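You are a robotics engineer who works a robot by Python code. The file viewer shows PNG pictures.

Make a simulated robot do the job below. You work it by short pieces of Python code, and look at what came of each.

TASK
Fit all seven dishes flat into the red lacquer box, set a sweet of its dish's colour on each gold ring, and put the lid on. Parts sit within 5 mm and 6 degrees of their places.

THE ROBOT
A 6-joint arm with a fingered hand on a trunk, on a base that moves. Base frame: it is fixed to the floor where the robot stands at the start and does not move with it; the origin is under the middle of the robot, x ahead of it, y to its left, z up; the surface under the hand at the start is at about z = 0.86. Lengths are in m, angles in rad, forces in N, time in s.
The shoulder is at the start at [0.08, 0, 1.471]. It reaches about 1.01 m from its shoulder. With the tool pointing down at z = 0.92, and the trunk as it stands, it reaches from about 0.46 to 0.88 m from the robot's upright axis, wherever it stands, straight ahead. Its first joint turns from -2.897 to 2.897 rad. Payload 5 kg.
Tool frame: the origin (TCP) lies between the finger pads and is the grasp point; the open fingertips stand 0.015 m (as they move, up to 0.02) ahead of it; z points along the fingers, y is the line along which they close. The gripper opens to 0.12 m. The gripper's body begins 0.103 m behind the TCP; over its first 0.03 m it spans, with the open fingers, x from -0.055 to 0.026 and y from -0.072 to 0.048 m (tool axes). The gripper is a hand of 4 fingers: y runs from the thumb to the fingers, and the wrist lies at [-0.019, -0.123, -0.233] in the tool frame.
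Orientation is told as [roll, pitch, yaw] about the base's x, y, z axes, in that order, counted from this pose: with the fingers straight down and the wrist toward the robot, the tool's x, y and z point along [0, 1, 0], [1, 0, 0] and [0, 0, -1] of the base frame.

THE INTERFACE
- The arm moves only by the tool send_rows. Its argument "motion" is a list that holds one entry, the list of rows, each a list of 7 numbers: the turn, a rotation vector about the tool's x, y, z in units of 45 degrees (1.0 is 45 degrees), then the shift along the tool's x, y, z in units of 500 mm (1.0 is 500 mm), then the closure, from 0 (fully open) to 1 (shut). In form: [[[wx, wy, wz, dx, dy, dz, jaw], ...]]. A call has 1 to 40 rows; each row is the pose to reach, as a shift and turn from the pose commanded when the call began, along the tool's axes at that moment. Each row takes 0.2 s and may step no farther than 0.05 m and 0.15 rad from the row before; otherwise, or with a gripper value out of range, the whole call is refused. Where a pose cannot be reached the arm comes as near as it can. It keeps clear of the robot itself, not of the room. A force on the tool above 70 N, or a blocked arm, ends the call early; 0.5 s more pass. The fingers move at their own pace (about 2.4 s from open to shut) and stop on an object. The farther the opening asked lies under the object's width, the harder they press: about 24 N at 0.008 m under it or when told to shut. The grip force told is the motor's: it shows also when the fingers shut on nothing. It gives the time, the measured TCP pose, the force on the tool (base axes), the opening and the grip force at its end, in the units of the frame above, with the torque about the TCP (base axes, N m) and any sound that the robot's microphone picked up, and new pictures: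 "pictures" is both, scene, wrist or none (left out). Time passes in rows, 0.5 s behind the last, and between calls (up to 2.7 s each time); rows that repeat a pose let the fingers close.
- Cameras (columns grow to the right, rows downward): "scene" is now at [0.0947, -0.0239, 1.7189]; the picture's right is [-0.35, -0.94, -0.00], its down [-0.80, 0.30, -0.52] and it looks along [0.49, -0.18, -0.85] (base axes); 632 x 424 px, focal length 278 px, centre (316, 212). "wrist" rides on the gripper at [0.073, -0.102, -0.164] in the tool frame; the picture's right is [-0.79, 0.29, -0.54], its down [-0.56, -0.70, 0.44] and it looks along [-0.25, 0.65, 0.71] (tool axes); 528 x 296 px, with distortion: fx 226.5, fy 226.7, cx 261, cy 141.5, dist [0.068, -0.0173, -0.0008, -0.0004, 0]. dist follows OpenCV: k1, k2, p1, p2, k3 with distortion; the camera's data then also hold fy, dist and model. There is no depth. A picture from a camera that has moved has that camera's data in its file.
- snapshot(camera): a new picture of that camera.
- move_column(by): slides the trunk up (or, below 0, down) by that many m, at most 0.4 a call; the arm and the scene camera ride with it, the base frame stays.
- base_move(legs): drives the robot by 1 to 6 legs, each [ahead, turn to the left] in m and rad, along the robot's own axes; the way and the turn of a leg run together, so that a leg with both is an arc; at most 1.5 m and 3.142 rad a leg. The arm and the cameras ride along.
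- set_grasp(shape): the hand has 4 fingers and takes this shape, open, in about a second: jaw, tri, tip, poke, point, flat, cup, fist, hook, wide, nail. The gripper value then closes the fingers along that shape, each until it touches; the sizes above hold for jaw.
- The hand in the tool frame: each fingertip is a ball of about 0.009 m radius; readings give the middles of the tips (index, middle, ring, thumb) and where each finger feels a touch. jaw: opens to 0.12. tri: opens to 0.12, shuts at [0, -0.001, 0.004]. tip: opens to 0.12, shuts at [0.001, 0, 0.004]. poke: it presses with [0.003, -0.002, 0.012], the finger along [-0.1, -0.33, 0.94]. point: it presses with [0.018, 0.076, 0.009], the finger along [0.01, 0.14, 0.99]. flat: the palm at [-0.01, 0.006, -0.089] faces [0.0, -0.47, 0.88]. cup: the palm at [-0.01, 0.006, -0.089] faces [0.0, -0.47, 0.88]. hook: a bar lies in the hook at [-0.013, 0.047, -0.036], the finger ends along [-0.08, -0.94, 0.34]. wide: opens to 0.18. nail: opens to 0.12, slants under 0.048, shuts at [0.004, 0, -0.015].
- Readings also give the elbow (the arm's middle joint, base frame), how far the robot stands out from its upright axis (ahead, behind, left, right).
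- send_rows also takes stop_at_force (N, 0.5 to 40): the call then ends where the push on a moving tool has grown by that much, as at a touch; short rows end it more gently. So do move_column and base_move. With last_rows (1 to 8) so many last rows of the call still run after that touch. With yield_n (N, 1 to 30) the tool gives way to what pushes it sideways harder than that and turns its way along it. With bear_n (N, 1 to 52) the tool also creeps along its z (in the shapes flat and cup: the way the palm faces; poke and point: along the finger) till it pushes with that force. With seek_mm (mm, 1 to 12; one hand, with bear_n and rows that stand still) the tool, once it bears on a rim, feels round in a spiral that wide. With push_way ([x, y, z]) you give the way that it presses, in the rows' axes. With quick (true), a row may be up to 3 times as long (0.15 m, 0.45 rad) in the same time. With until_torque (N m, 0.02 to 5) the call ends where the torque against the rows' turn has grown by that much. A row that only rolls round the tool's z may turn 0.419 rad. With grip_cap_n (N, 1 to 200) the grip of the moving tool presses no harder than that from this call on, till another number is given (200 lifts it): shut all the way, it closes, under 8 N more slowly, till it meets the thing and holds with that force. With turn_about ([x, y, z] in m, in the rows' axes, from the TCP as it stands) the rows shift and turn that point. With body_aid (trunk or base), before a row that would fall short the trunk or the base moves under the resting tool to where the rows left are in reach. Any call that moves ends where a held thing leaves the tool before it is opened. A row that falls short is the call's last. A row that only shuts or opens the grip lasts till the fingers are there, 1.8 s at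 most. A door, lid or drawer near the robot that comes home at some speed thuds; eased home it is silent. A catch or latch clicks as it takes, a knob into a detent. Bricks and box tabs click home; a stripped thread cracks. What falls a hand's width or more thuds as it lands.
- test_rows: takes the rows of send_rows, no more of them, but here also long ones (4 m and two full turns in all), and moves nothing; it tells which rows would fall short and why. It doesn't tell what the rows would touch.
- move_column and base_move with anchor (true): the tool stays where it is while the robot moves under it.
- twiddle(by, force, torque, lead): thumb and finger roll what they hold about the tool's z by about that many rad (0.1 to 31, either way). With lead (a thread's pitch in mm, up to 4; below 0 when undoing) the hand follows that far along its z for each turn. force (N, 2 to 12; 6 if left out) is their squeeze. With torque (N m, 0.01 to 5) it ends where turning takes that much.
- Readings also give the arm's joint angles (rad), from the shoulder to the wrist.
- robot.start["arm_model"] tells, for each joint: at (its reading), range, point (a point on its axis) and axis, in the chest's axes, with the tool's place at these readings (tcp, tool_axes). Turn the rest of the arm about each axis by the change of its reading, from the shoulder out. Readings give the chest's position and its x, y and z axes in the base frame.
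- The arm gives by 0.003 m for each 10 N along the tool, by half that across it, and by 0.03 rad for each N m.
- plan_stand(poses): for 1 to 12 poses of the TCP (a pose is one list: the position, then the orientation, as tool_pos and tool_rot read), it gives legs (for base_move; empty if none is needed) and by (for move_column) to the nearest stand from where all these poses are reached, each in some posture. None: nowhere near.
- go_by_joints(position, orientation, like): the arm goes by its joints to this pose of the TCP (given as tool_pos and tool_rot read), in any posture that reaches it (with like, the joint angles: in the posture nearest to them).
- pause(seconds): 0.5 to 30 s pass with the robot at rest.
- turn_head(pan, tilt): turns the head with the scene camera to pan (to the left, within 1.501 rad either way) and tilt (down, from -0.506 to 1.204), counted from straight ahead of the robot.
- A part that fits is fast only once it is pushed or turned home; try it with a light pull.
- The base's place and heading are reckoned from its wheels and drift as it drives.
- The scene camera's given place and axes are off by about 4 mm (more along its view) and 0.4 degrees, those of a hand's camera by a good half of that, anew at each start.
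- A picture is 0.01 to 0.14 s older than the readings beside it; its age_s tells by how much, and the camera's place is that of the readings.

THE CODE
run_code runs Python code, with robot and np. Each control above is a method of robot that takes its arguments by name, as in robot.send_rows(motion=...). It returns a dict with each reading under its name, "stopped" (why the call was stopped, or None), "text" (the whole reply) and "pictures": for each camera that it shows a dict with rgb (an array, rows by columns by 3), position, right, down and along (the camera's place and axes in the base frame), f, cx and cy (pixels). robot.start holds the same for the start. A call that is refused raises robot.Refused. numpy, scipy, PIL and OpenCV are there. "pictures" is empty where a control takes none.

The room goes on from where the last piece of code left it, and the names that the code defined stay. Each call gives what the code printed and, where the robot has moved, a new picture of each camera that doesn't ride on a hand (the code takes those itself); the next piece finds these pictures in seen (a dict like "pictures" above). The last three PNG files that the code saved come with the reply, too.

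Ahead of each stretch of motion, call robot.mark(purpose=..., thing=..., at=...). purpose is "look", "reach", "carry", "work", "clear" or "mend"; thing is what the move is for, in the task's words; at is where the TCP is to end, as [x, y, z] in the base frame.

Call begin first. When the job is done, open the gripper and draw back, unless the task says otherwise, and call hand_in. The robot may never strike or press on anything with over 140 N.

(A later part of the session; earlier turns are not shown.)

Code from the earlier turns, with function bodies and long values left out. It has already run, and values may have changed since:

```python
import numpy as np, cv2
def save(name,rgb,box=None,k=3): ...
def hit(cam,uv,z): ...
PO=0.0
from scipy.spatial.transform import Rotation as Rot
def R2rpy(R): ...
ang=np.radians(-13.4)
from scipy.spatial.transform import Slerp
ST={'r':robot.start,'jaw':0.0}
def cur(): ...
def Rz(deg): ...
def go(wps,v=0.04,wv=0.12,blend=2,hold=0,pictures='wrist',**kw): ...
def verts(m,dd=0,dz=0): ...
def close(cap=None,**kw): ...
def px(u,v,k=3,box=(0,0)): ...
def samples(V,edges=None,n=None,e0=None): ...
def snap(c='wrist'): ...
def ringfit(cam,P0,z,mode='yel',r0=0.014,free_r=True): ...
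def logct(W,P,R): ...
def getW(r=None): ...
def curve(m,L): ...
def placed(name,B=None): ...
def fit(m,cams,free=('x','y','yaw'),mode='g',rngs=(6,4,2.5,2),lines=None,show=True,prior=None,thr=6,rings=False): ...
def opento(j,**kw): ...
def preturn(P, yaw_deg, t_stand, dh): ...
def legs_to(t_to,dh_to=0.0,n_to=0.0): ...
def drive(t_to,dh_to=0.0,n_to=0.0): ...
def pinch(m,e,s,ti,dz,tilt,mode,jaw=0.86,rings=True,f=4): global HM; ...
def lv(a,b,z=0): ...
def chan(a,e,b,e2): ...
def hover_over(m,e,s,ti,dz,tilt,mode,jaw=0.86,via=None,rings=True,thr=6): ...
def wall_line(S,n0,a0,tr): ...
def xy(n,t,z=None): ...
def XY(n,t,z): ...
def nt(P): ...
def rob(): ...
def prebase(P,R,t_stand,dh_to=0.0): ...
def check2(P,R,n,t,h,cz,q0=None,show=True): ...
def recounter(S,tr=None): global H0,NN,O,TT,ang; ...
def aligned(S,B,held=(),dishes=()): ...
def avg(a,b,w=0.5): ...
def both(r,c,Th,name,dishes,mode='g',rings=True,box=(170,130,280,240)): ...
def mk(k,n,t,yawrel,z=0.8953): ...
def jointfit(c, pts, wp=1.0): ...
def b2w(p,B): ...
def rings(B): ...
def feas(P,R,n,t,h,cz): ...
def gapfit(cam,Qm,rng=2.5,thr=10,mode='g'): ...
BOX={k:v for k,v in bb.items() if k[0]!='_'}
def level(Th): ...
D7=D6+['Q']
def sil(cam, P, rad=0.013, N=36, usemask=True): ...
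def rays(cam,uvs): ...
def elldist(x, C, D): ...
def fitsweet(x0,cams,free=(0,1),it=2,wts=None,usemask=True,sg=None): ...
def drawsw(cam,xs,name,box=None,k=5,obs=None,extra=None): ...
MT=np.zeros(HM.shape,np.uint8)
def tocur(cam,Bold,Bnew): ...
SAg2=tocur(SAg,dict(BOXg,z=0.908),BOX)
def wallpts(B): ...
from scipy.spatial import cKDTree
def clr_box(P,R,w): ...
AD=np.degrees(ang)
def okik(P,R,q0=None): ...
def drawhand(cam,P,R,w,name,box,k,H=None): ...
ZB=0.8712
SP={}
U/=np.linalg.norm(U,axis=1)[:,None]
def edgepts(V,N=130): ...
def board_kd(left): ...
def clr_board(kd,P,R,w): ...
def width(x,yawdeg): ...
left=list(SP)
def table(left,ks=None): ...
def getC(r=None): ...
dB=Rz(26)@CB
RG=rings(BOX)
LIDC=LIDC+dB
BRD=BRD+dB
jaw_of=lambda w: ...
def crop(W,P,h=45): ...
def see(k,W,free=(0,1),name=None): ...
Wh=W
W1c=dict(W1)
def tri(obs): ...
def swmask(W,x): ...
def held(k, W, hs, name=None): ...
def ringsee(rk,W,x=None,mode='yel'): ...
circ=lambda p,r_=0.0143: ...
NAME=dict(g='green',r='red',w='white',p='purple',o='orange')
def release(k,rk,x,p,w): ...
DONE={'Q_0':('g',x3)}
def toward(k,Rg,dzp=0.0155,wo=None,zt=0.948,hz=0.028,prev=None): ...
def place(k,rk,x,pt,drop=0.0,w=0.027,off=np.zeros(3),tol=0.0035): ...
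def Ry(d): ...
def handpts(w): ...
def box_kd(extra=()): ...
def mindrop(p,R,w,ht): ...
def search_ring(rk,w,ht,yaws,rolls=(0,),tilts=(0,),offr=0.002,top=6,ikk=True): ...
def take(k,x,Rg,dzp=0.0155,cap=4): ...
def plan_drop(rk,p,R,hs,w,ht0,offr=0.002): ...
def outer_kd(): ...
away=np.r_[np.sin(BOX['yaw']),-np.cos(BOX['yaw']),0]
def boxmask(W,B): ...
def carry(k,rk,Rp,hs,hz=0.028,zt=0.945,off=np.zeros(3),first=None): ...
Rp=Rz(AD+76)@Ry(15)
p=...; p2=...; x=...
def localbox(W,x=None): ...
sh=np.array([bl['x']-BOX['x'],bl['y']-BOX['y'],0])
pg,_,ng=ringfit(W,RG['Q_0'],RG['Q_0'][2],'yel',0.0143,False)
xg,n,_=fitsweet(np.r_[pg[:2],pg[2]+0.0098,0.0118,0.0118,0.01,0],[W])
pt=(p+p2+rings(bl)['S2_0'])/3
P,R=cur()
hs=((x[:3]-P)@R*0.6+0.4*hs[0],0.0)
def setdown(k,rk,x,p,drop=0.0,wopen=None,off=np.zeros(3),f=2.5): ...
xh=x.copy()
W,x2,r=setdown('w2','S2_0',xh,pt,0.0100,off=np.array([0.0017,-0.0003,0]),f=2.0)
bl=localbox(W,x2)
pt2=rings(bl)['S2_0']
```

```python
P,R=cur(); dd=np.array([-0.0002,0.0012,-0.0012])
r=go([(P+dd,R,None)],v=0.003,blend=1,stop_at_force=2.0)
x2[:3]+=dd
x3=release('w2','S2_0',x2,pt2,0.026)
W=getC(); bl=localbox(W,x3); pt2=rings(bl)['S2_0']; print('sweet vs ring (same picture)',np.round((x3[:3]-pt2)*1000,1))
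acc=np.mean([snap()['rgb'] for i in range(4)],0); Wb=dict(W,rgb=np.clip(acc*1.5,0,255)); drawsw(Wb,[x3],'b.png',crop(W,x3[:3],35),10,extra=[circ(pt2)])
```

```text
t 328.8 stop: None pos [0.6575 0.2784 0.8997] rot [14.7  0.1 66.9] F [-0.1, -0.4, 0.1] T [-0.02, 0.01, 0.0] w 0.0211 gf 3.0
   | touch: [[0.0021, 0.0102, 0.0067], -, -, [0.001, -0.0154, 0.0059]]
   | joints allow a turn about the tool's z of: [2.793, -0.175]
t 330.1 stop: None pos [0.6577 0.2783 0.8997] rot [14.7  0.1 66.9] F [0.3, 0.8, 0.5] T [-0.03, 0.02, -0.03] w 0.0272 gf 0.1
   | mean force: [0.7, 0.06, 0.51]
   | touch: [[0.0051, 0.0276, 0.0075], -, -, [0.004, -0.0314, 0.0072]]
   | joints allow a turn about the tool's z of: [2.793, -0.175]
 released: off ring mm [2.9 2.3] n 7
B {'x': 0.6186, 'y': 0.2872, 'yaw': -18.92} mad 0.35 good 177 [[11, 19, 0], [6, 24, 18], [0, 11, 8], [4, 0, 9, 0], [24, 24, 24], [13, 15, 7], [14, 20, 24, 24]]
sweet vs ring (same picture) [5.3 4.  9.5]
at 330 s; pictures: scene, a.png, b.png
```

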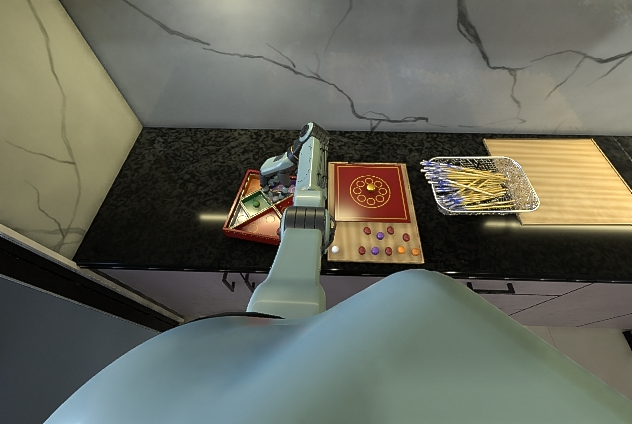

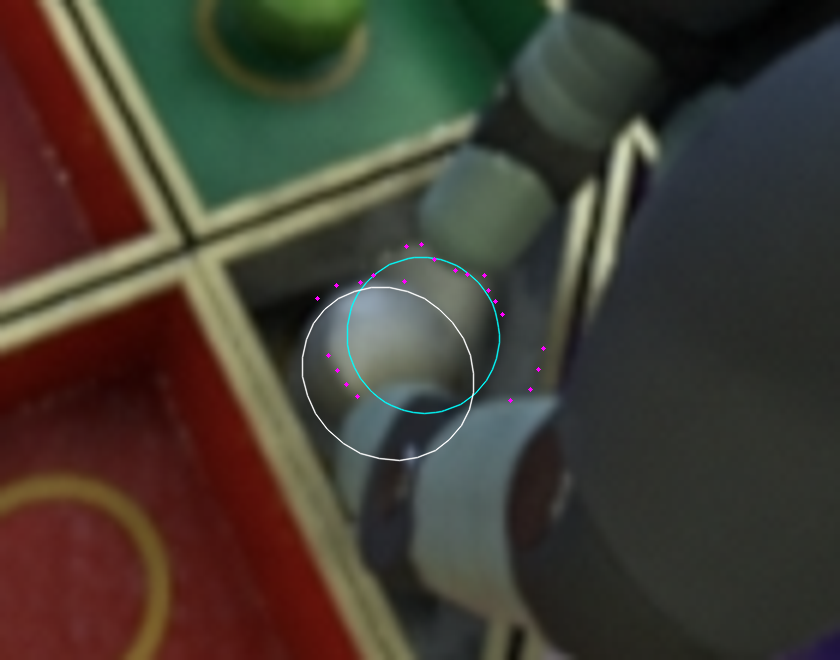

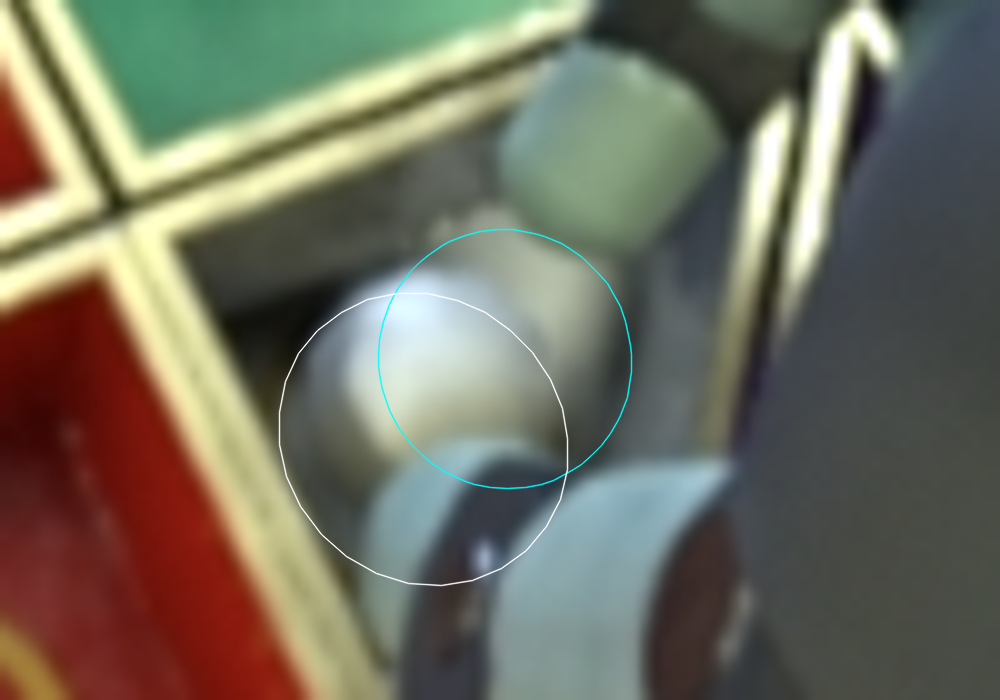

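```python
bx=crop(W,x3[:3],35); c_=hit(W,np.array(px(430,398,10,bx[:2]))+PO,pt2[2]+0.0095); print('by hand: off ring',np.round((c_-pt2)*1000,1))
left.remove('w2'); x3[:3]=c_; DONE['S2_0']=('w2',x3)
P,R=cur()
r=go([(P+[0,0,0.012],R,None,0.012),(P+xy(-0.012,-0.025,0.045),Rz(AD+62)@Ry(8),None,0.025)],blend=1)
W=getC(r); bl=localbox(W); pt2=rings(bl)['S2_0']
acc=np.mean([snap()['rgb'] for i in range(4)],0); Wb=dict(W,rgb=np.clip(acc*1.2,0,255)); xi=x3.copy(); xi[:2]=pt2[:2]
drawsw(Wb,[xi],'b.png',crop(W,x3[:3],35),10,extra=[circ(pt2)])
```

```text
by hand: off ring [-2.3 -0.5  9.5]
t 331.6 stop: None pos [0.6437 0.2566 0.9459] rot [ 8.1  0.1 52.9] F [0.5, -0.2, 0.4] T [0.0, 0.01, -0.02] w 0.0265 gf 0.0
   | joints allow a turn about the tool's z of: [2.618, -0.873]
B {'x': 0.6202, 'y': 0.2898, 'yaw': -18.74} mad 0.26 good 268 [[13, 20, 0], [18, 24, 11], [0, 21, 13], [7, 16, 9, 0], [24, 24, 24], [24, 11, 9], [24, 24, 24, 24]]
at 332 s; pictures: scene, b.png
```

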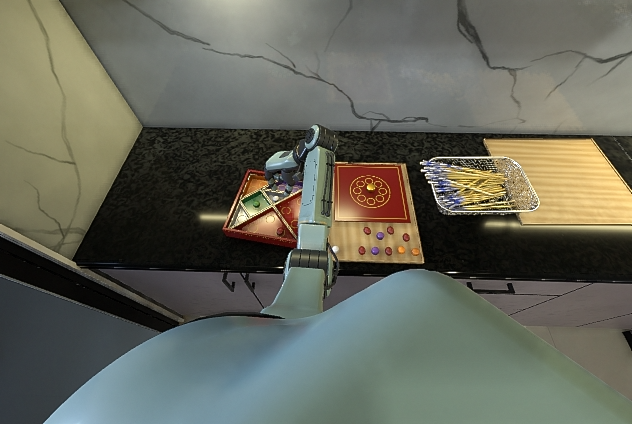

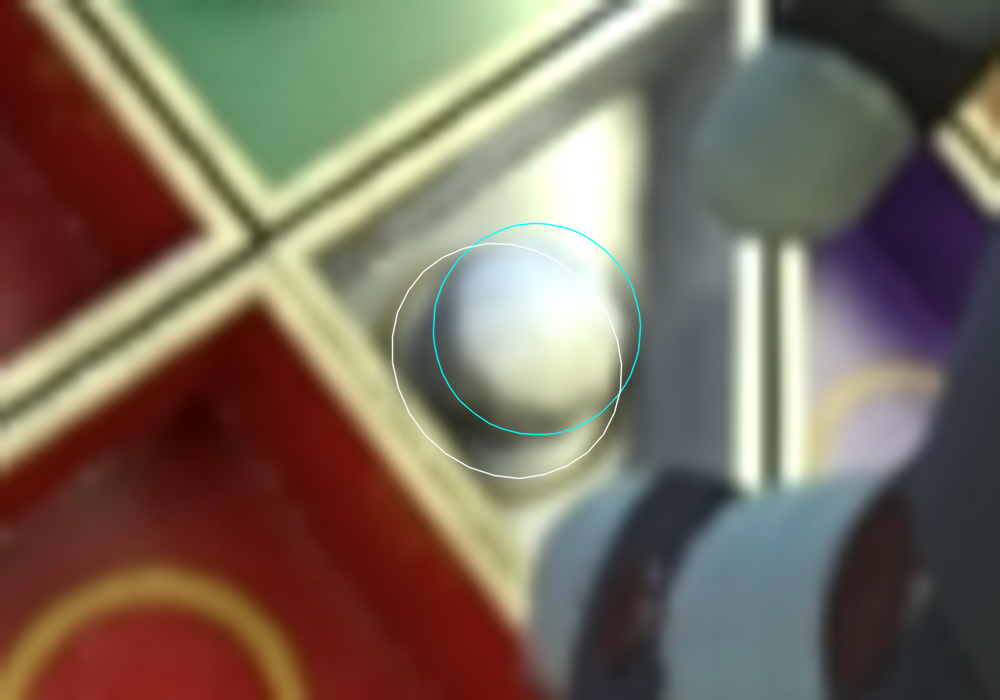

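```python
ip=np.array([hit(Wh,np.array(px(u,v,7,(110,110)))+PO,0.8769) for u,v in [(103,65),(47,600),(8,1000),(600,137),(1000,190)]]); print(np.round(nt(ip),4))
cnr=ip[0]; e1=BRD[1]-BRD[0]; e1/=np.linalg.norm(e1); e2=np.array([-e1[1],e1[0],0])
print('near edge dir',np.degrees(np.arctan2(*nt(BRD[1])-nt(BRD[0]))), 'len',np.linalg.norm(BRD[1]-BRD[0]))
BRI=np.array([cnr,cnr+e1*0.2895,cnr+e1*0.2895+e2*0.397,cnr+e2*0.397]); print(np.round(nt(BRI),4))
def board_kd(left):
    X=[edgepts(LIDC+[0,0,0.001]),edgepts(LIDC+[0,0,-0.004]),edgepts(BRD+[0,0,0.001],200),edgepts(BRI,300)]
    for k in left: x=SP[k]; X.append((U*x[3:6])@Rot.from_euler('z',x[6]).as_matrix().T+x[:3])
    return cKDTree(np.vstack(X))
SP['w1']=fitsweet(SP['w1'],[Wh,W1c],(0,1),it=3)[0]; print(nt(SP['w1'][:3]))
kd=board_kd([j for j in left if j!='w1'])
for y in range(-30,45,10): print(y,[round(1000*clr_board(kd,np.r_[SP['w1'][:2],ZB+0.016]+Rz(AD+y)@np.array([0,o_,0]),Rz(AD+y),0.028),1) for o_ in (0,0.002,0.003)])
drawsw(SAg2,[],'s.png',(318,190,442,255),10,extra=[edgepts(BRI-dB-xy(0.003,0,0),10)])
```

```text
[[0.4161 0.1858]
 [0.4153 0.1177]
 [0.4156 0.0786]
 [0.479  0.1851]
 [0.5504 0.1851]]
near edge dir 179.4034622074048 len 0.29668982044040004
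[[ 0.4161  0.1858]
 [ 0.4192 -0.1037]
 [ 0.8161 -0.0995]
 [ 0.8131  0.19  ]]
[0.44361936 0.16906585]
-30 [np.float64(-0.3), np.float64(0.3), np.float64(0.7)]
-20 [np.float64(-0.1), np.float64(1.2), np.float64(2.0)]
-10 [np.float64(-0.7), np.float64(0.5), np.float64(1.2)]
0 [np.float64(-0.9), np.float64(0.3), np.float64(1.0)]
10 [np.float64(-0.8), np.float64(0.5), np.float64(1.2)]
20 [np.float64(-0.2), np.float64(1.1), np.float64(1.2)]
30 [np.float64(-0.8), np.float64(-1.5), np.float64(-1.8)]
40 [np.float64(-2.7), np.float64(-3.1), np.float64(-3.2)]
at 332 s; pictures: s.png
```

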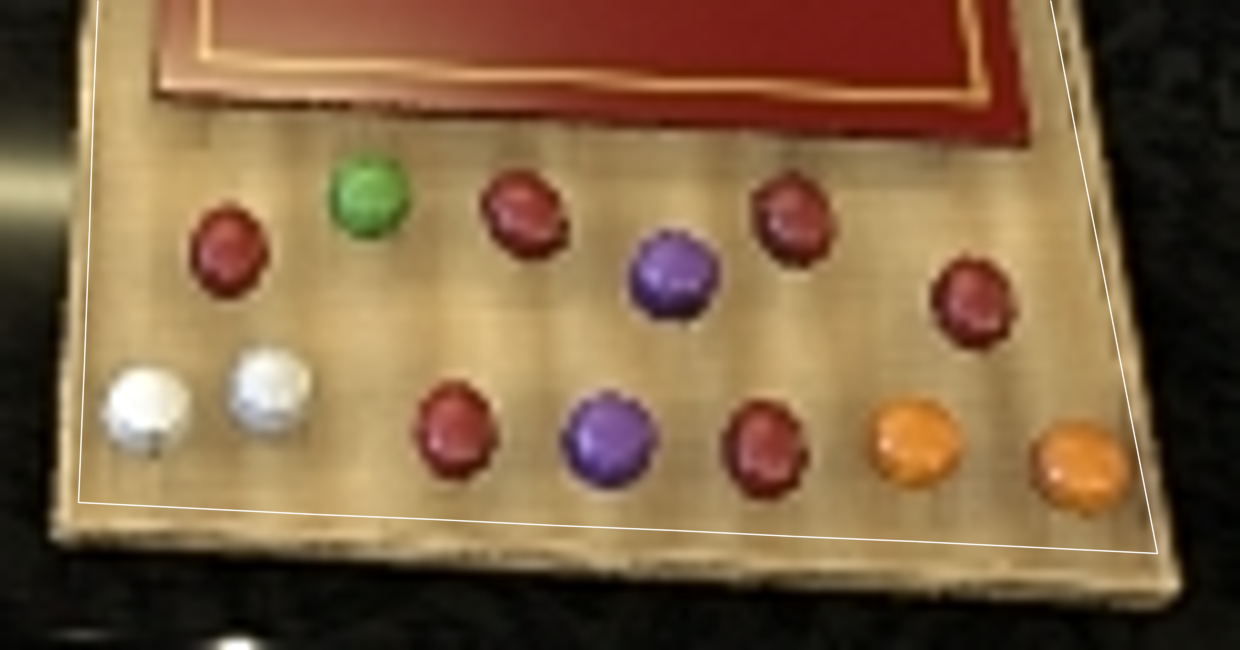

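```python
BRI[1:3]-=xy(0.003,0,0)
def toward(k,Rg,dzp=0.0155,wo=None,zt=0.945,hz=0.028,oy=0.0,rise=True):
    x=SP[k]; P,R=cur(); yw=np.degrees(np.arctan2(Rg[1,1],Rg[0,1])); wo=wo or width(x,yw)+0.010; j=jaw_of(wo)
    Pg=np.r_[x[:2],ZB+dzp-0.004]+Rg@np.array([0,oy,-0.004]); Ph=Pg+[0,0,hz]; d=Ph-P; d[2]=0; d/=np.linalg.norm(d)
    print('clearance mm %.1f'%(1000*clr_board(board_kd([i for i in left if i!=k]),Pg,Rg,wo)),'ik',okik(Pg,Rg)[0],okik(Ph,Rg)[0])
    Rm=Slerp([0,1],Rot.from_matrix([R,Rg])); zu=max(P[2]+0.012,0.922)
    robot.mark(purpose='reach',thing=NAME[k[0]]+' sweet',at=[float(v) for v in Pg])
    wps=([(np.r_[P[:2],zu],R,None,0.018),(np.r_[(P+0.03*d)[:2],zt],Rm(0.12).as_matrix(),j,0.04)] if rise else [])+[(np.r_[(Ph-0.03*d)[:2],zt-0.005],Rm(0.95).as_matrix(),j,0.045),(Ph,Rg,j,0.02)]
    r=go(wps,wv=0.14,hold=1,pictures='both')
    W=getC(r); x,n=see(k,W,(0,1,6) if k[0] in 'ro' else (0,1),name='b.png')
    return W,x,n,r
def take(k,x,Rg,dzp=0.0155,cap=4,oy=0.0012):
    SP[k]=x; Pg=np.r_[x[:2],ZB+dzp-0.004]+Rg@np.array([-0.0008,oy,-0.004])
    r=go([(Pg,Rg,None)],v=0.01,blend=1,stop_at_force=2.5)
    W=getC(r); x,n=see(k,W); e=(x[:3]-cur()[0])@cur()[1]
    if r['stopped'] or n<10 or abs(e[0]-0.0008)>0.003 or abs(e[1])>0.006:
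        drawsw(W,[x],'b.png',crop(W,x[:3]),8); print('NOT CLOSED'); return None
    r=close(cap); W=getC(r); SP[k]=x; x,n=see(k,W,(0,1,6) if k[0] in 'ro' else (0,1),name='b.png'); SP[k]=x
    if r['grip_width']<0.007: print('GRIP NARROW'); return None
    return ((x[:3]-cur()[0])@cur()[1],x[6]-R2rpy(cur()[1])[2])
Rg=Rz(AD-18)
W,x,n,r=toward('w1',Rg,wo=0.029,oy=0.002,rise=False)
drawsw(W,[x],'a.png',crop(W,x[:3],70),6,extra=[edgepts(BRI,40)[np.r_[150:160,0:12]]])
save('s.png',r['pictures']['scene']['rgb'],(215,160,325,255),9)
```

```text
clearance mm 0.5 ik True True
t 334.9 stop: None pos [0.4348 0.1018 0.9154] rot [  0.    0.1 -26.8] F [0.5, 0.3, 0.4] T [0.0, 0.0, -0.02] w 0.028 gf 0.0
   | joints allow a turn about the tool's z of: [1.222, -1.571]
w1 moved mm [-0.5  0.9  0. ] abc [12.  12.  10.5] yaw 0 n 25 in tool [ 1.6 -2.3 34.7]
at 335 s; pictures: scene, b.png, a.png, s.png
```

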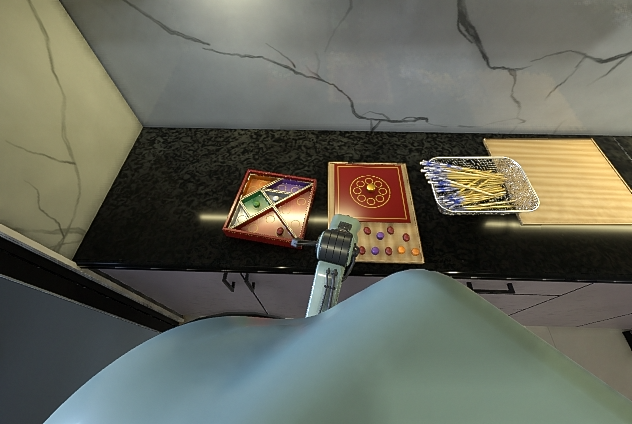

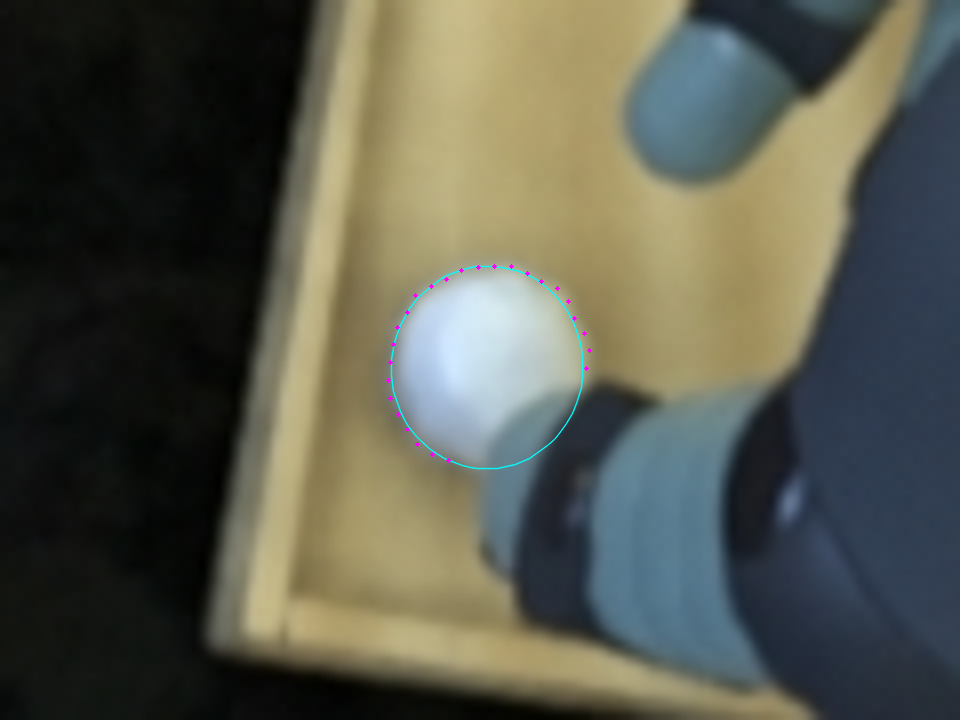

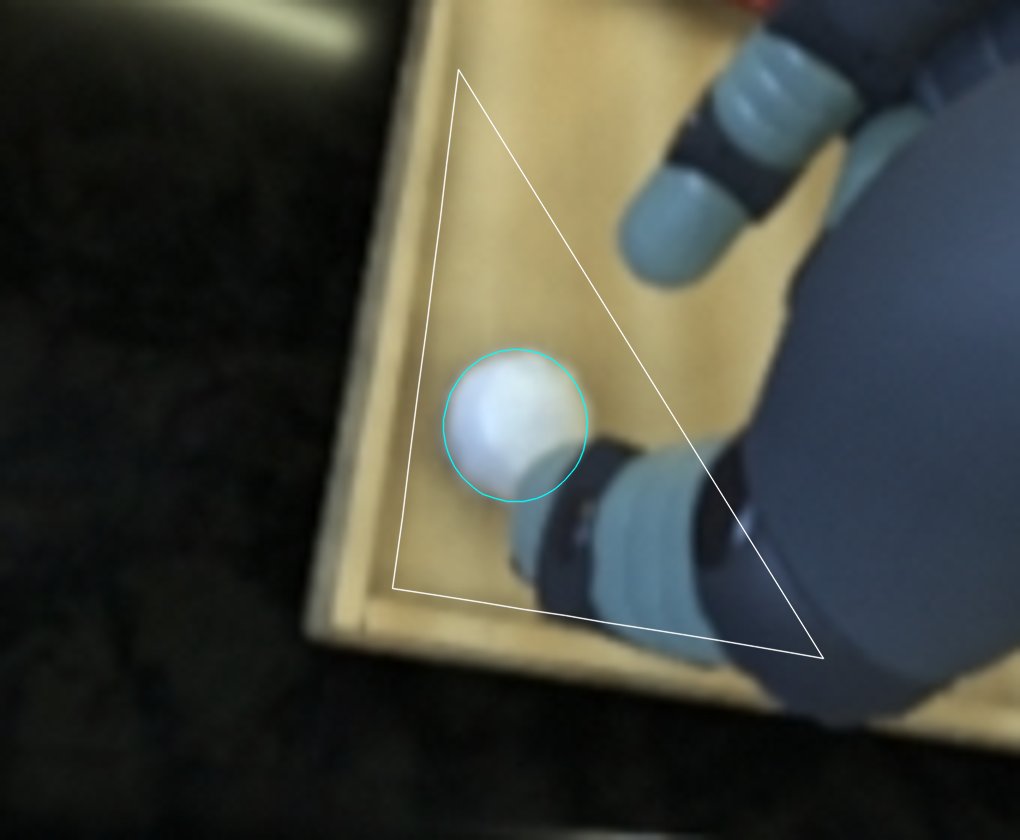

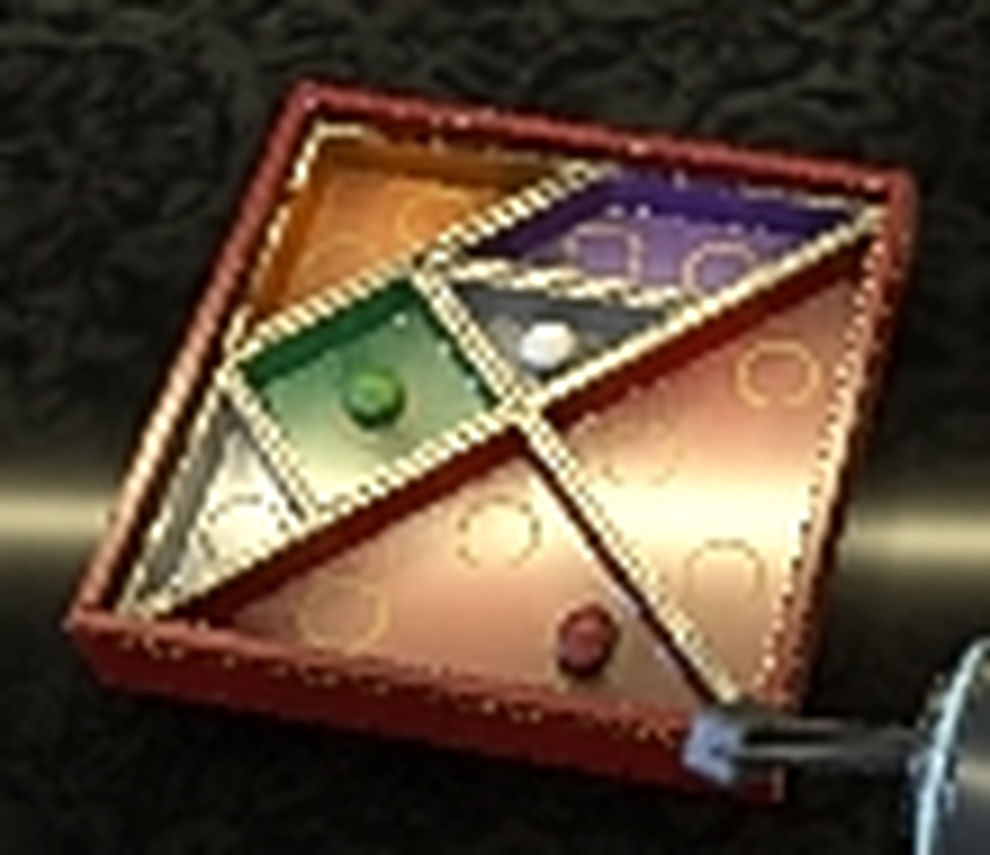

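```python
hs=take('w1',x,Rg,dzp=0.0150,oy=0.0018)
if hs is not None:
    KD=box_kd(); best=[]
    for y in (-20,-15,-10,-5):
        d,o_=plan_drop('S1_0',RG['S1_0'],Rz(AD+y),hs,0.025,0.0095); print(y,d,np.round(o_*1000,1)); best.append((d,abs(y+10),y))
    Rp=Rz(AD+min(best)[2])
    W,x,p,p2=carry('w1','S1_0',Rp,hs,hz=0.032)
```

```text
t 336.5 stop: None pos [0.4362 0.1039 0.8839] rot [ -0.1   0.2 -26.8] F [-0.6, -0.3, -0.4] T [0.01, 0.01, -0.02] w 0.028 gf 0.1
   | joints allow a turn about the tool's z of: [1.396, -1.571]
w1 moved mm [0.5 1.4 0. ] abc [12.  12.  10.5] yaw 0 n 21 in tool [ 0.6 -2.9  3.2]
t 337.6 stop: None pos [0.4362 0.1039 0.8843] rot [  0.    0.  -27.2] F [-0.2, -0.6, 0.8] T [-0.04, -0.04, -0.02] w 0.0164 gf 3.8
   | mean force: [-0.03, 0.1, 0.05]
   | touch: [[0.0009, 0.012, 0.0066], -, -, [-0.0004, -0.011, 0.0075]]
   | joints allow a turn about the tool's z of: [1.396, -1.571]
[[0.002, 0.0181, 0.0054], [-0.0105, -0.0054, -0.0598], [-0.0328, -0.0079, -0.0693], [0.0002, -0.0188, 0.0038]]
w1 moved mm [ 2.2 -0.7  0. ] abc [12.  12.  10.5] yaw 0 n 16 in tool [ 0.9 -0.5  3.6]
-20 0.02 [0. 0. 0.]
-15 0.018000000000000002 [-0.7  1.9  0. ]
-10 0.017 [0.3 2.  0. ]
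-5 0.017 [1.3 1.6 0. ]
t 341.2 stop: None pos [0.5907 0.3986 0.9214] rot [ -0.1  -0.1 -18.7] F [0.0, 1.2, 0.0] T [0.02, -0.05, -0.05] w 0.0169 gf 3.7
   | touch: [[0.0017, 0.0127, 0.0069], -, -, [0.0005, -0.0108, 0.0058]]
   | joints allow a turn about the tool's z of: [1.047, -2.618]
 held w1 in tool [0.9 0.  3.6] was [ 0.9 -0.5  3.6] n 14
 ring S1_0 own fit mm [-0.1  0.2] n 24 | dish fit [ 0.2 -0.7] n 36
at 341 s; pictures: scene, b.png, a.png
```

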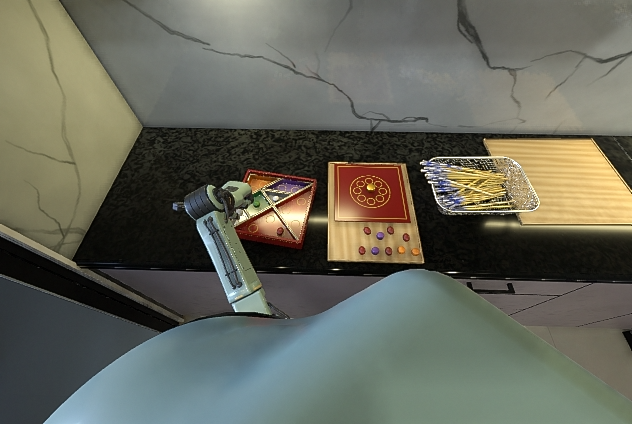

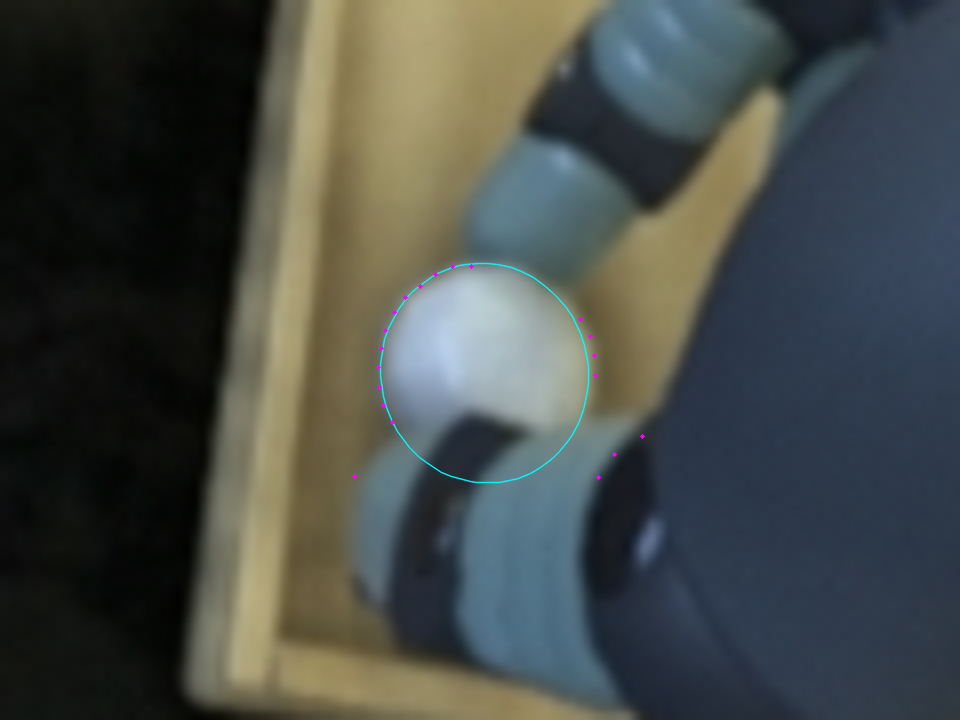

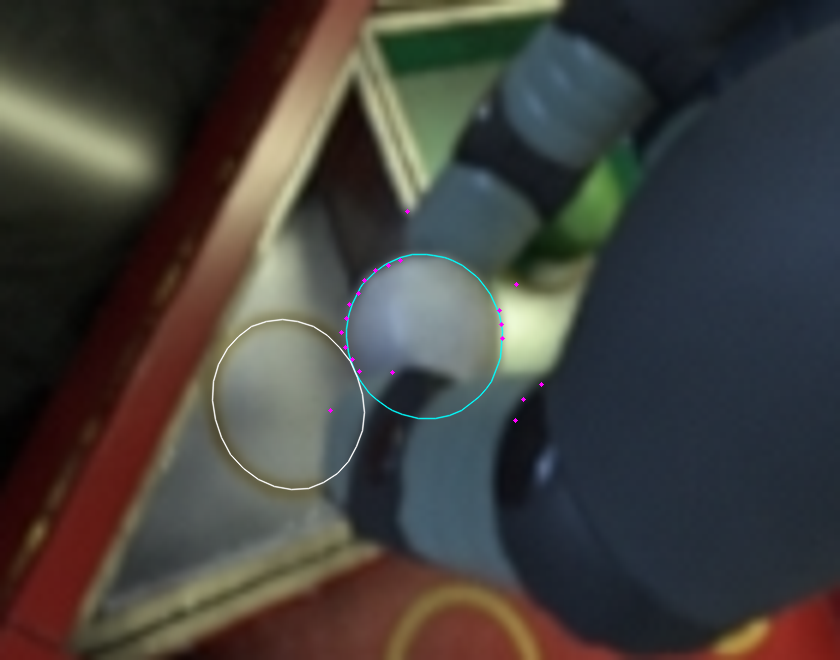

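```python
pt=0.5*(p+p2); P,R=cur()
W,x2,r=setdown('w1','S1_0',x,pt,0.0125,off=lv(0.0018,0,0),f=2.0)
bl=localbox(W,x2); pt2=rings(bl)['S1_0']; pr,_,nr=ringfit(dict(W,mask=swmask(W,x2)),pt2,pt2[2],'yel',0.0143,False); print('sweet vs ring (same picture)',np.round((x2[:3]-pt2)*1000,1),np.round((x2[:3]-pr)*1000,1),nr)
drawsw(W,[x2],'a.png',crop(W,x2[:3],55),6,extra=[circ(pt2)])
```

```text
t 343.0 stop: stopped in row 4: the force on the tool changed by as much as was asked; the commanded pose now lies on the row's line, as far along as the tool got pos [0.5923 0.4006 0.9046] rot [ -0.1  -0.1 -18.7] F [0.6, 1.1, 0.9] T [0.0, 0.01, 0.01] w 0.0188 gf 3.6
   | touch: [[0.0011, 0.0114, 0.0073], -, -, [0.0005, -0.0121, 0.0059]]
   | joints allow a turn about the tool's z of: [1.222, -3.142]
   | stopped in row 4: the force on the tool changed by as much as was asked; the commanded pose now lies on the row's line, as far along as the tool got
 held w1 in tool [-0.2  0.6  3.6] was [0.9 0.  3.6] n 12
 over ring mm [ 1.3 -0.1 15. ]
B {'x': 0.6195, 'y': 0.2882, 'yaw': -18.59} mad 0.36 good 54 [[0, 10, 6], [4, 2, 2], [9, 11, 0], [0, 0, 0, 0], [7, 10, 17], [0, 0, 0], [0, 10, 8, 0]]
sweet vs ring (same picture) [ 1.1  1.9 24.5] [ 1.7  0.4 24.5] 15
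at 343 s; pictures: scene, a.png
```

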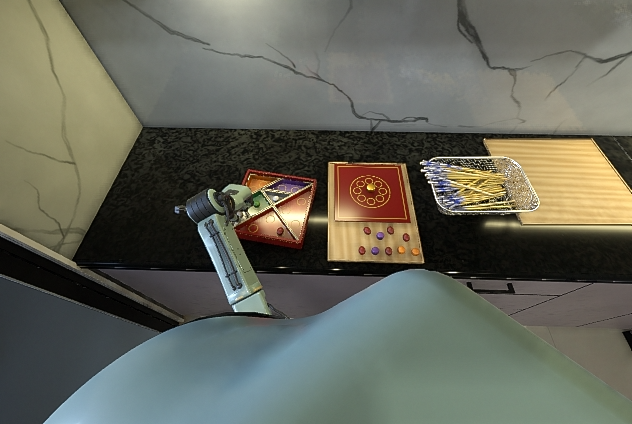

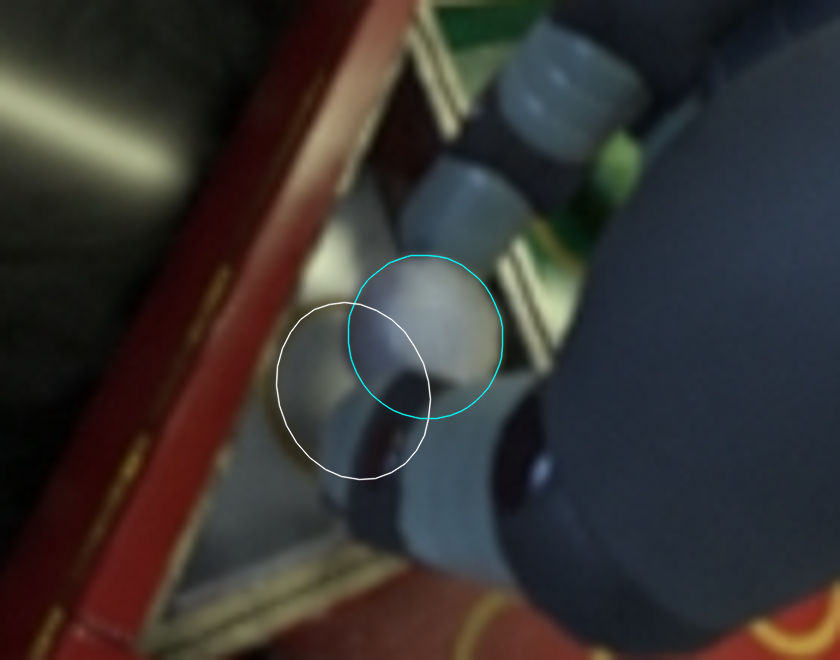

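```python
def lookring(W,rk,k,name='b.png',gain=1.3):
    bl=localbox(W); pt2=rings(bl)[rk]
    acc=np.mean([snap()['rgb'] for i in range(4)],0); Wb=dict(W,rgb=np.clip(acc*gain,0,255)); xi=SP[k].copy(); xi[:2]=pt2[:2]; xi[2]=pt2[2]+SP[k][2]-ZB
    bx=crop(W,xi[:3],35); drawsw(Wb,[xi],name,bx,10,extra=[circ(pt2)]); return pt2,bx
robot.mark(purpose='clear',thing='white sweet',at=[float(v) for v in cur()[0]+[0,0,0.04]])
r=opento(jaw_of(0.0255))
P,R=cur()
r=go([(P+[0,0,0.012],R,None,0.012),(P+xy(-0.012,-0.03,0.042),Rz(AD-8),None,0.025)],blend=1)
W=getC(r); pt2,bx=lookring(W,'S1_0','w1')
```

```text
t 344.3 stop: None pos [0.5938 0.4009 0.9056] rot [  0.   -0.2 -18.7] F [2.2, -0.7, 0.9] T [-0.03, 0.01, -0.02] w 0.0263 gf 0.1
   | mean force: [0.74, 0.16, 0.27]
   | touch: [-, -, -, [-0.0074, -0.0263, 0.0103]]
   | joints allow a turn about the tool's z of: [1.222, -3.142]
t 345.7 stop: None pos [0.5751 0.3733 0.9461] rot [ -0.1   0.3 -17.4] F [-0.6, 0.0, 0.4] T [0.02, -0.01, -0.01] w 0.026 gf 0.1
   | joints allow a turn about the tool's z of: [1.047, -2.094]
B {'x': 0.621, 'y': 0.2896, 'yaw': -18.27} mad 0.29 good 175 [[0, 8, 9], [5, 21, 8], [19, 23, 18], [1, 0, 0, 5], [24, 24, 24], [3, 0, 1], [5, 24, 24, 19]]
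at 346 s; pictures: scene, b.png
```

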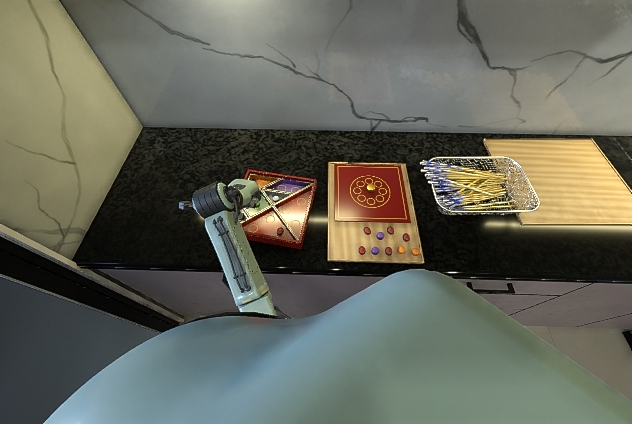

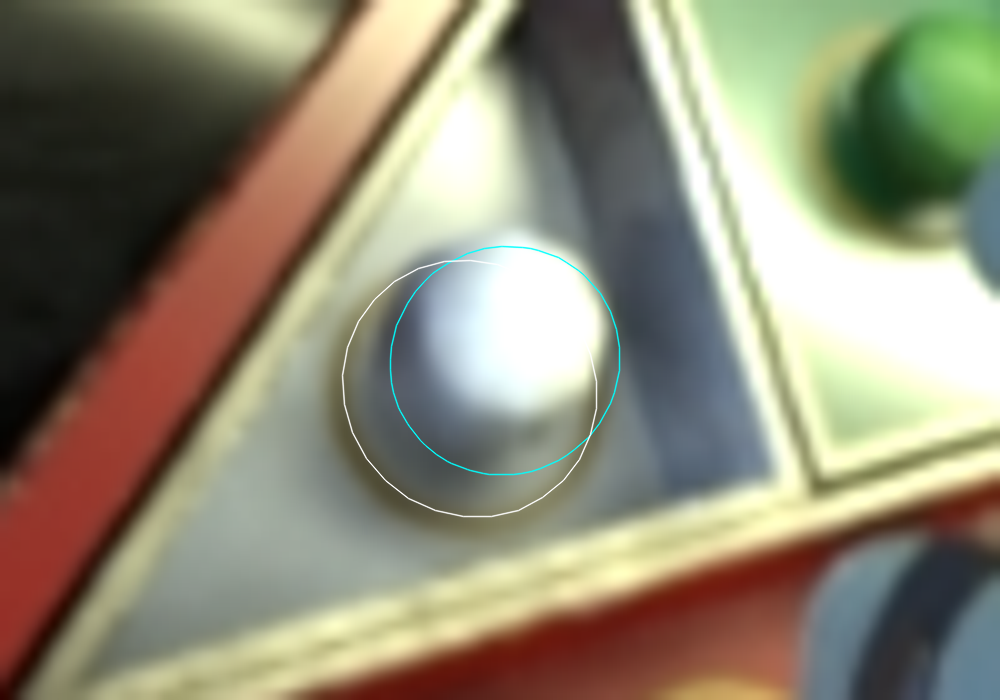

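```python
xi=SP['w1'].copy(); xi[:2]=pt2[:2]; xi[2]=pt2[2]+0.0095
xs,n,ob=fitsweet(xi,[W],(0,1),it=3); pr,_,nr=ringfit(dict(W,mask=swmask(W,xs)),pt2,pt2[2],'yel',0.0143,False); print('S1 off ring',np.round((xs[:3]-pr)*1000,1),n,nr, np.round((xs[:3]-pt2)*1000,1))
left.remove('w1'); DONE['S1_0']=('w1',xs)
BOX['x']+=0.0008; BOX['y']-=0.001; RG=rings(BOX); KD=box_kd()
print('M_1 first'); search_ring('M_1',0.027,0.011,range(-110,116,5),rolls=(-25,-12,0,12,25),offr=0.0015,top=5)
xm=np.r_[RG['M_1'][:2],0.8855,0.0135,0.012,0.009,0]; KD=box_kd([('M_1',xm)]); search_ring('M_0',0.027,0.011,range(-60,16,5),rolls=(-12,0,12),offr=0.0015,top=3)
print('M_0 first'); KD=box_kd(); search_ring('M_0',0.027,0.011,range(-60,16,5),rolls=(-12,0,12),offr=0.0015,top=3)
xm=np.r_[RG['M_0'][:2],0.8855,0.0135,0.012,0.009,0]; KD=box_kd([('M_0',xm)]); search_ring('M_1',0.027,0.011,range(-110,116,5),rolls=(-25,-12,0,12,25),offr=0.0015,top=5)
```

```text
S1 off ring [1.8 1.2 9.5] 18 20 [1.  1.4 9.5]
M_1 first
   M_1 drop 0 yaw -75 roll 12 tilt 0 off nt [-1.5  0. ]
   M_1 drop 0 yaw 100 roll -12 tilt 0 off nt [0. 0.]
   M_1 drop 0 yaw 105 roll -12 tilt 0 off nt [0. 0.]
   M_1 drop 0 yaw 105 roll -25 tilt 0 off nt [1.5 0. ]
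   M_1 drop 0 yaw 110 roll -25 tilt 0 off nt [0. 0.]
   M_0 drop 0 yaw -30 roll 0 tilt 0 off nt [0. 0.]
   M_0 drop 0 yaw -25 roll 0 tilt 0 off nt [0. 0.]
   M_0 drop 0 yaw -20 roll 0 tilt 0 off nt [1.5 0. ]
M_0 first
   M_0 drop 0 yaw -35 roll 0 tilt 0 off nt [-1.1 -1.1]
   M_0 drop 0 yaw -30 roll 0 tilt 0 off nt [0. 0.]
   M_0 drop 0 yaw -25 roll 0 tilt 0 off nt [0. 0.]
   M_1 drop 1 yaw -80 roll 12 tilt 0 off nt [1.5 0. ]
   M_1 drop 1 yaw 95 roll -12 tilt 0 off nt [1.5 0. ]
   M_1 drop 1 yaw 100 roll -12 tilt 0 off nt [1.5 0. ]
   M_1 drop 2 yaw -75 roll 12 tilt 0 off nt [-1.1 -1.1]
   M_1 drop 2 yaw -75 roll 25 tilt 0 off nt [1.1 1.1]
at 346 s; pictures: none, as the robot has not moved
```

```python
KD=box_kd(); search_ring('P_0',0.028,0.011,range(-100,-55,5),rolls=(-12,0,12),offr=0.0015,top=3)
xm=np.r_[RG['P_0'][:2],0.8865,0.0125,0.0125,0.01,0]; KD=box_kd([('P_0',xm)]); search_ring('P_1',0.028,0.011,range(-100,-55,5),rolls=(-12,0,12),offr=0.0015,top=3)
KD=box_kd()
for rk in ('L1_1','L2_1'): search_ring(rk,0.025,0.012,list(range(-105,106,5)),rolls=(-20,0,20),tilts=(0,),offr=0.0015,top=4)
search_ring('L1_2',0.025,0.012,range(-55,-20,5),offr=0.001,top=2); search_ring('L1_0',0.025,0.012,range(-10,30,5),offr=0.001,top=2); search_ring('L2_0',0.025,0.012,range(-90,-50,5),offr=0.001,top=2)
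table(left)
```

```text
P_0 drop 0 yaw -80 roll 0 tilt 0 off nt [-1.5  0. ]
   P_0 drop 0 yaw -75 roll 0 tilt 0 off nt [0. 0.]
   P_0 drop 0 yaw -70 roll 0 tilt 0 off nt [-1.5  0. ]
   P_1 drop 0 yaw -75 roll 0 tilt 0 off nt [1.5 0. ]
   P_1 drop 0 yaw -70 roll 12 tilt 0 off nt [0. 0.]
   P_1 drop 1 yaw -70 roll 0 tilt 0 off nt [-1.5  0. ]
   L1_1 drop 0 yaw -20 roll 20 tilt 0 off nt [ 1.1 -1.1]
   L1_1 drop 0 yaw -15 roll 20 tilt 0 off nt [-1.1 -1.1]
   L1_1 drop 3 yaw -100 roll 20 tilt 0 off nt [-0.  -1.5]
   L1_1 drop 3 yaw -10 roll 20 tilt 0 off nt [-1.5  0. ]
   L2_1 drop 0 yaw 85 roll -20 tilt 0 off nt [-1.1  1.1]
   L2_1 drop 0 yaw 90 roll -20 tilt 0 off nt [0.  1.5]
   L2_1 drop 3 yaw 85 roll 0 tilt 0 off nt [-1.5  0. ]
   L2_1 drop 3 yaw 90 roll 0 tilt 0 off nt [-1.1  1.1]
   L1_2 drop 0 yaw -40 roll 0 tilt 0 off nt [0. 0.]
   L1_2 drop 0 yaw -35 roll 0 tilt 0 off nt [0. 0.]
   L1_0 drop 0 yaw -5 roll 0 tilt 0 off nt [ 1. -0.]
   L1_0 drop 0 yaw 0 roll 0 tilt 0 off nt [0. 0.]
   L2_0 drop 0 yaw -60 roll 0 tilt 0 off nt [0. 0.]
   L2_0 drop 0 yaw -55 roll 0 tilt 0 off nt [ 1. -0.]
       -105  -90  -75  -60  -45  -30  -15    0   15   30   45   60   75   90  105
r2       -6    0    7    9    3   -2   -4   -6   -5   -3    0   -4   -3    1    8  long axis 30
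p1       -4    0   -6   -8   -4    3    6    6    7    8    1   -5   -6   -1   -4  long axis 0
r3        3    2   -3   -5   -3   -5   -7   -7   -7   -5    0    6    7    1   -5  long axis 6
r4        6    6    6    8    6    2    2    6    5    5    4    1    3    8    9  long axis -0
r5       -5   -7   -4    2    1   -2   -3   -3   -3   -2    1    2   -3   -4   -2  long axis 0
p2       -5   -7   -4    2    0   -2   -3   -3   -3   -2    0    1   -5   -7   -4  long axis 0
r6       -3   -8   -8   -3    0   -2   -3   -3   -3   -2    0    1   -5   -7   -6  long axis -1
o1       -6   -7   -6   -1    1   -3   -1   -2   -1    0    3    1   -4   -9   -7  long axis 90
o2       -4   -4   -2   -4   -4   -2   -3   -3   -3   -2   -3   -3   -6   -7   -2  long axis 90
at 346 s; pictures: none, as the robot has not moved
```

```python
Rg=Rz(AD-18)
W,x,n,r=toward('p1',Rg,rise=False)
xs,n2,_=fitsweet(x,[W],(0,1,3,4),it=2); print('size',np.round(xs[3:6]*1000,1),n2)
for k2 in ('p2','r2','r5','r6','r3','r4','o1'):
    xx,nn,_=fitsweet(SP[k2],[W],(0,1,6) if k2[0] in 'ro' else (0,1),it=3); print(k2,nn,np.round((xx[:3]-SP[k2][:3])*1000,1),round(np.degrees(xx[6]-ang)))
save('w.png',W['rgb'],None,2)
```

```text
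clearance mm 6.8 ik True True
t 349.1 stop: None pos [ 0.4663 -0.0506  0.9163] rot [  0.3   0.1 -26.6] F [-0.1, 0.4, 1.6] T [-0.01, -0.02, 0.01] w 0.0342 gf 0.1
   | joints allow a turn about the tool's z of: [1.745, -1.571]
p1 moved mm [-0.4  1.6  0. ] abc [12.5 12.5 10. ] yaw 0 n 24 in tool [ 0.  -4.4 35.8]
size [13.  13.6 10. ] 24
p2 34 [1.3 1.9 0. ] 0
r2 36 [0.7 1.3 0. ] 29
r5 36 [0.7 1.3 0. ] -1
r6 36 [1.5 2.9 0. ] -3
r3 16 [0.2 3.3 0. ] 6
r4 0 [0. 0. 0.] 0
o1 25 [1.2 3.3 0. ] 92
at 349 s; pictures: scene, b.png, w.png
```

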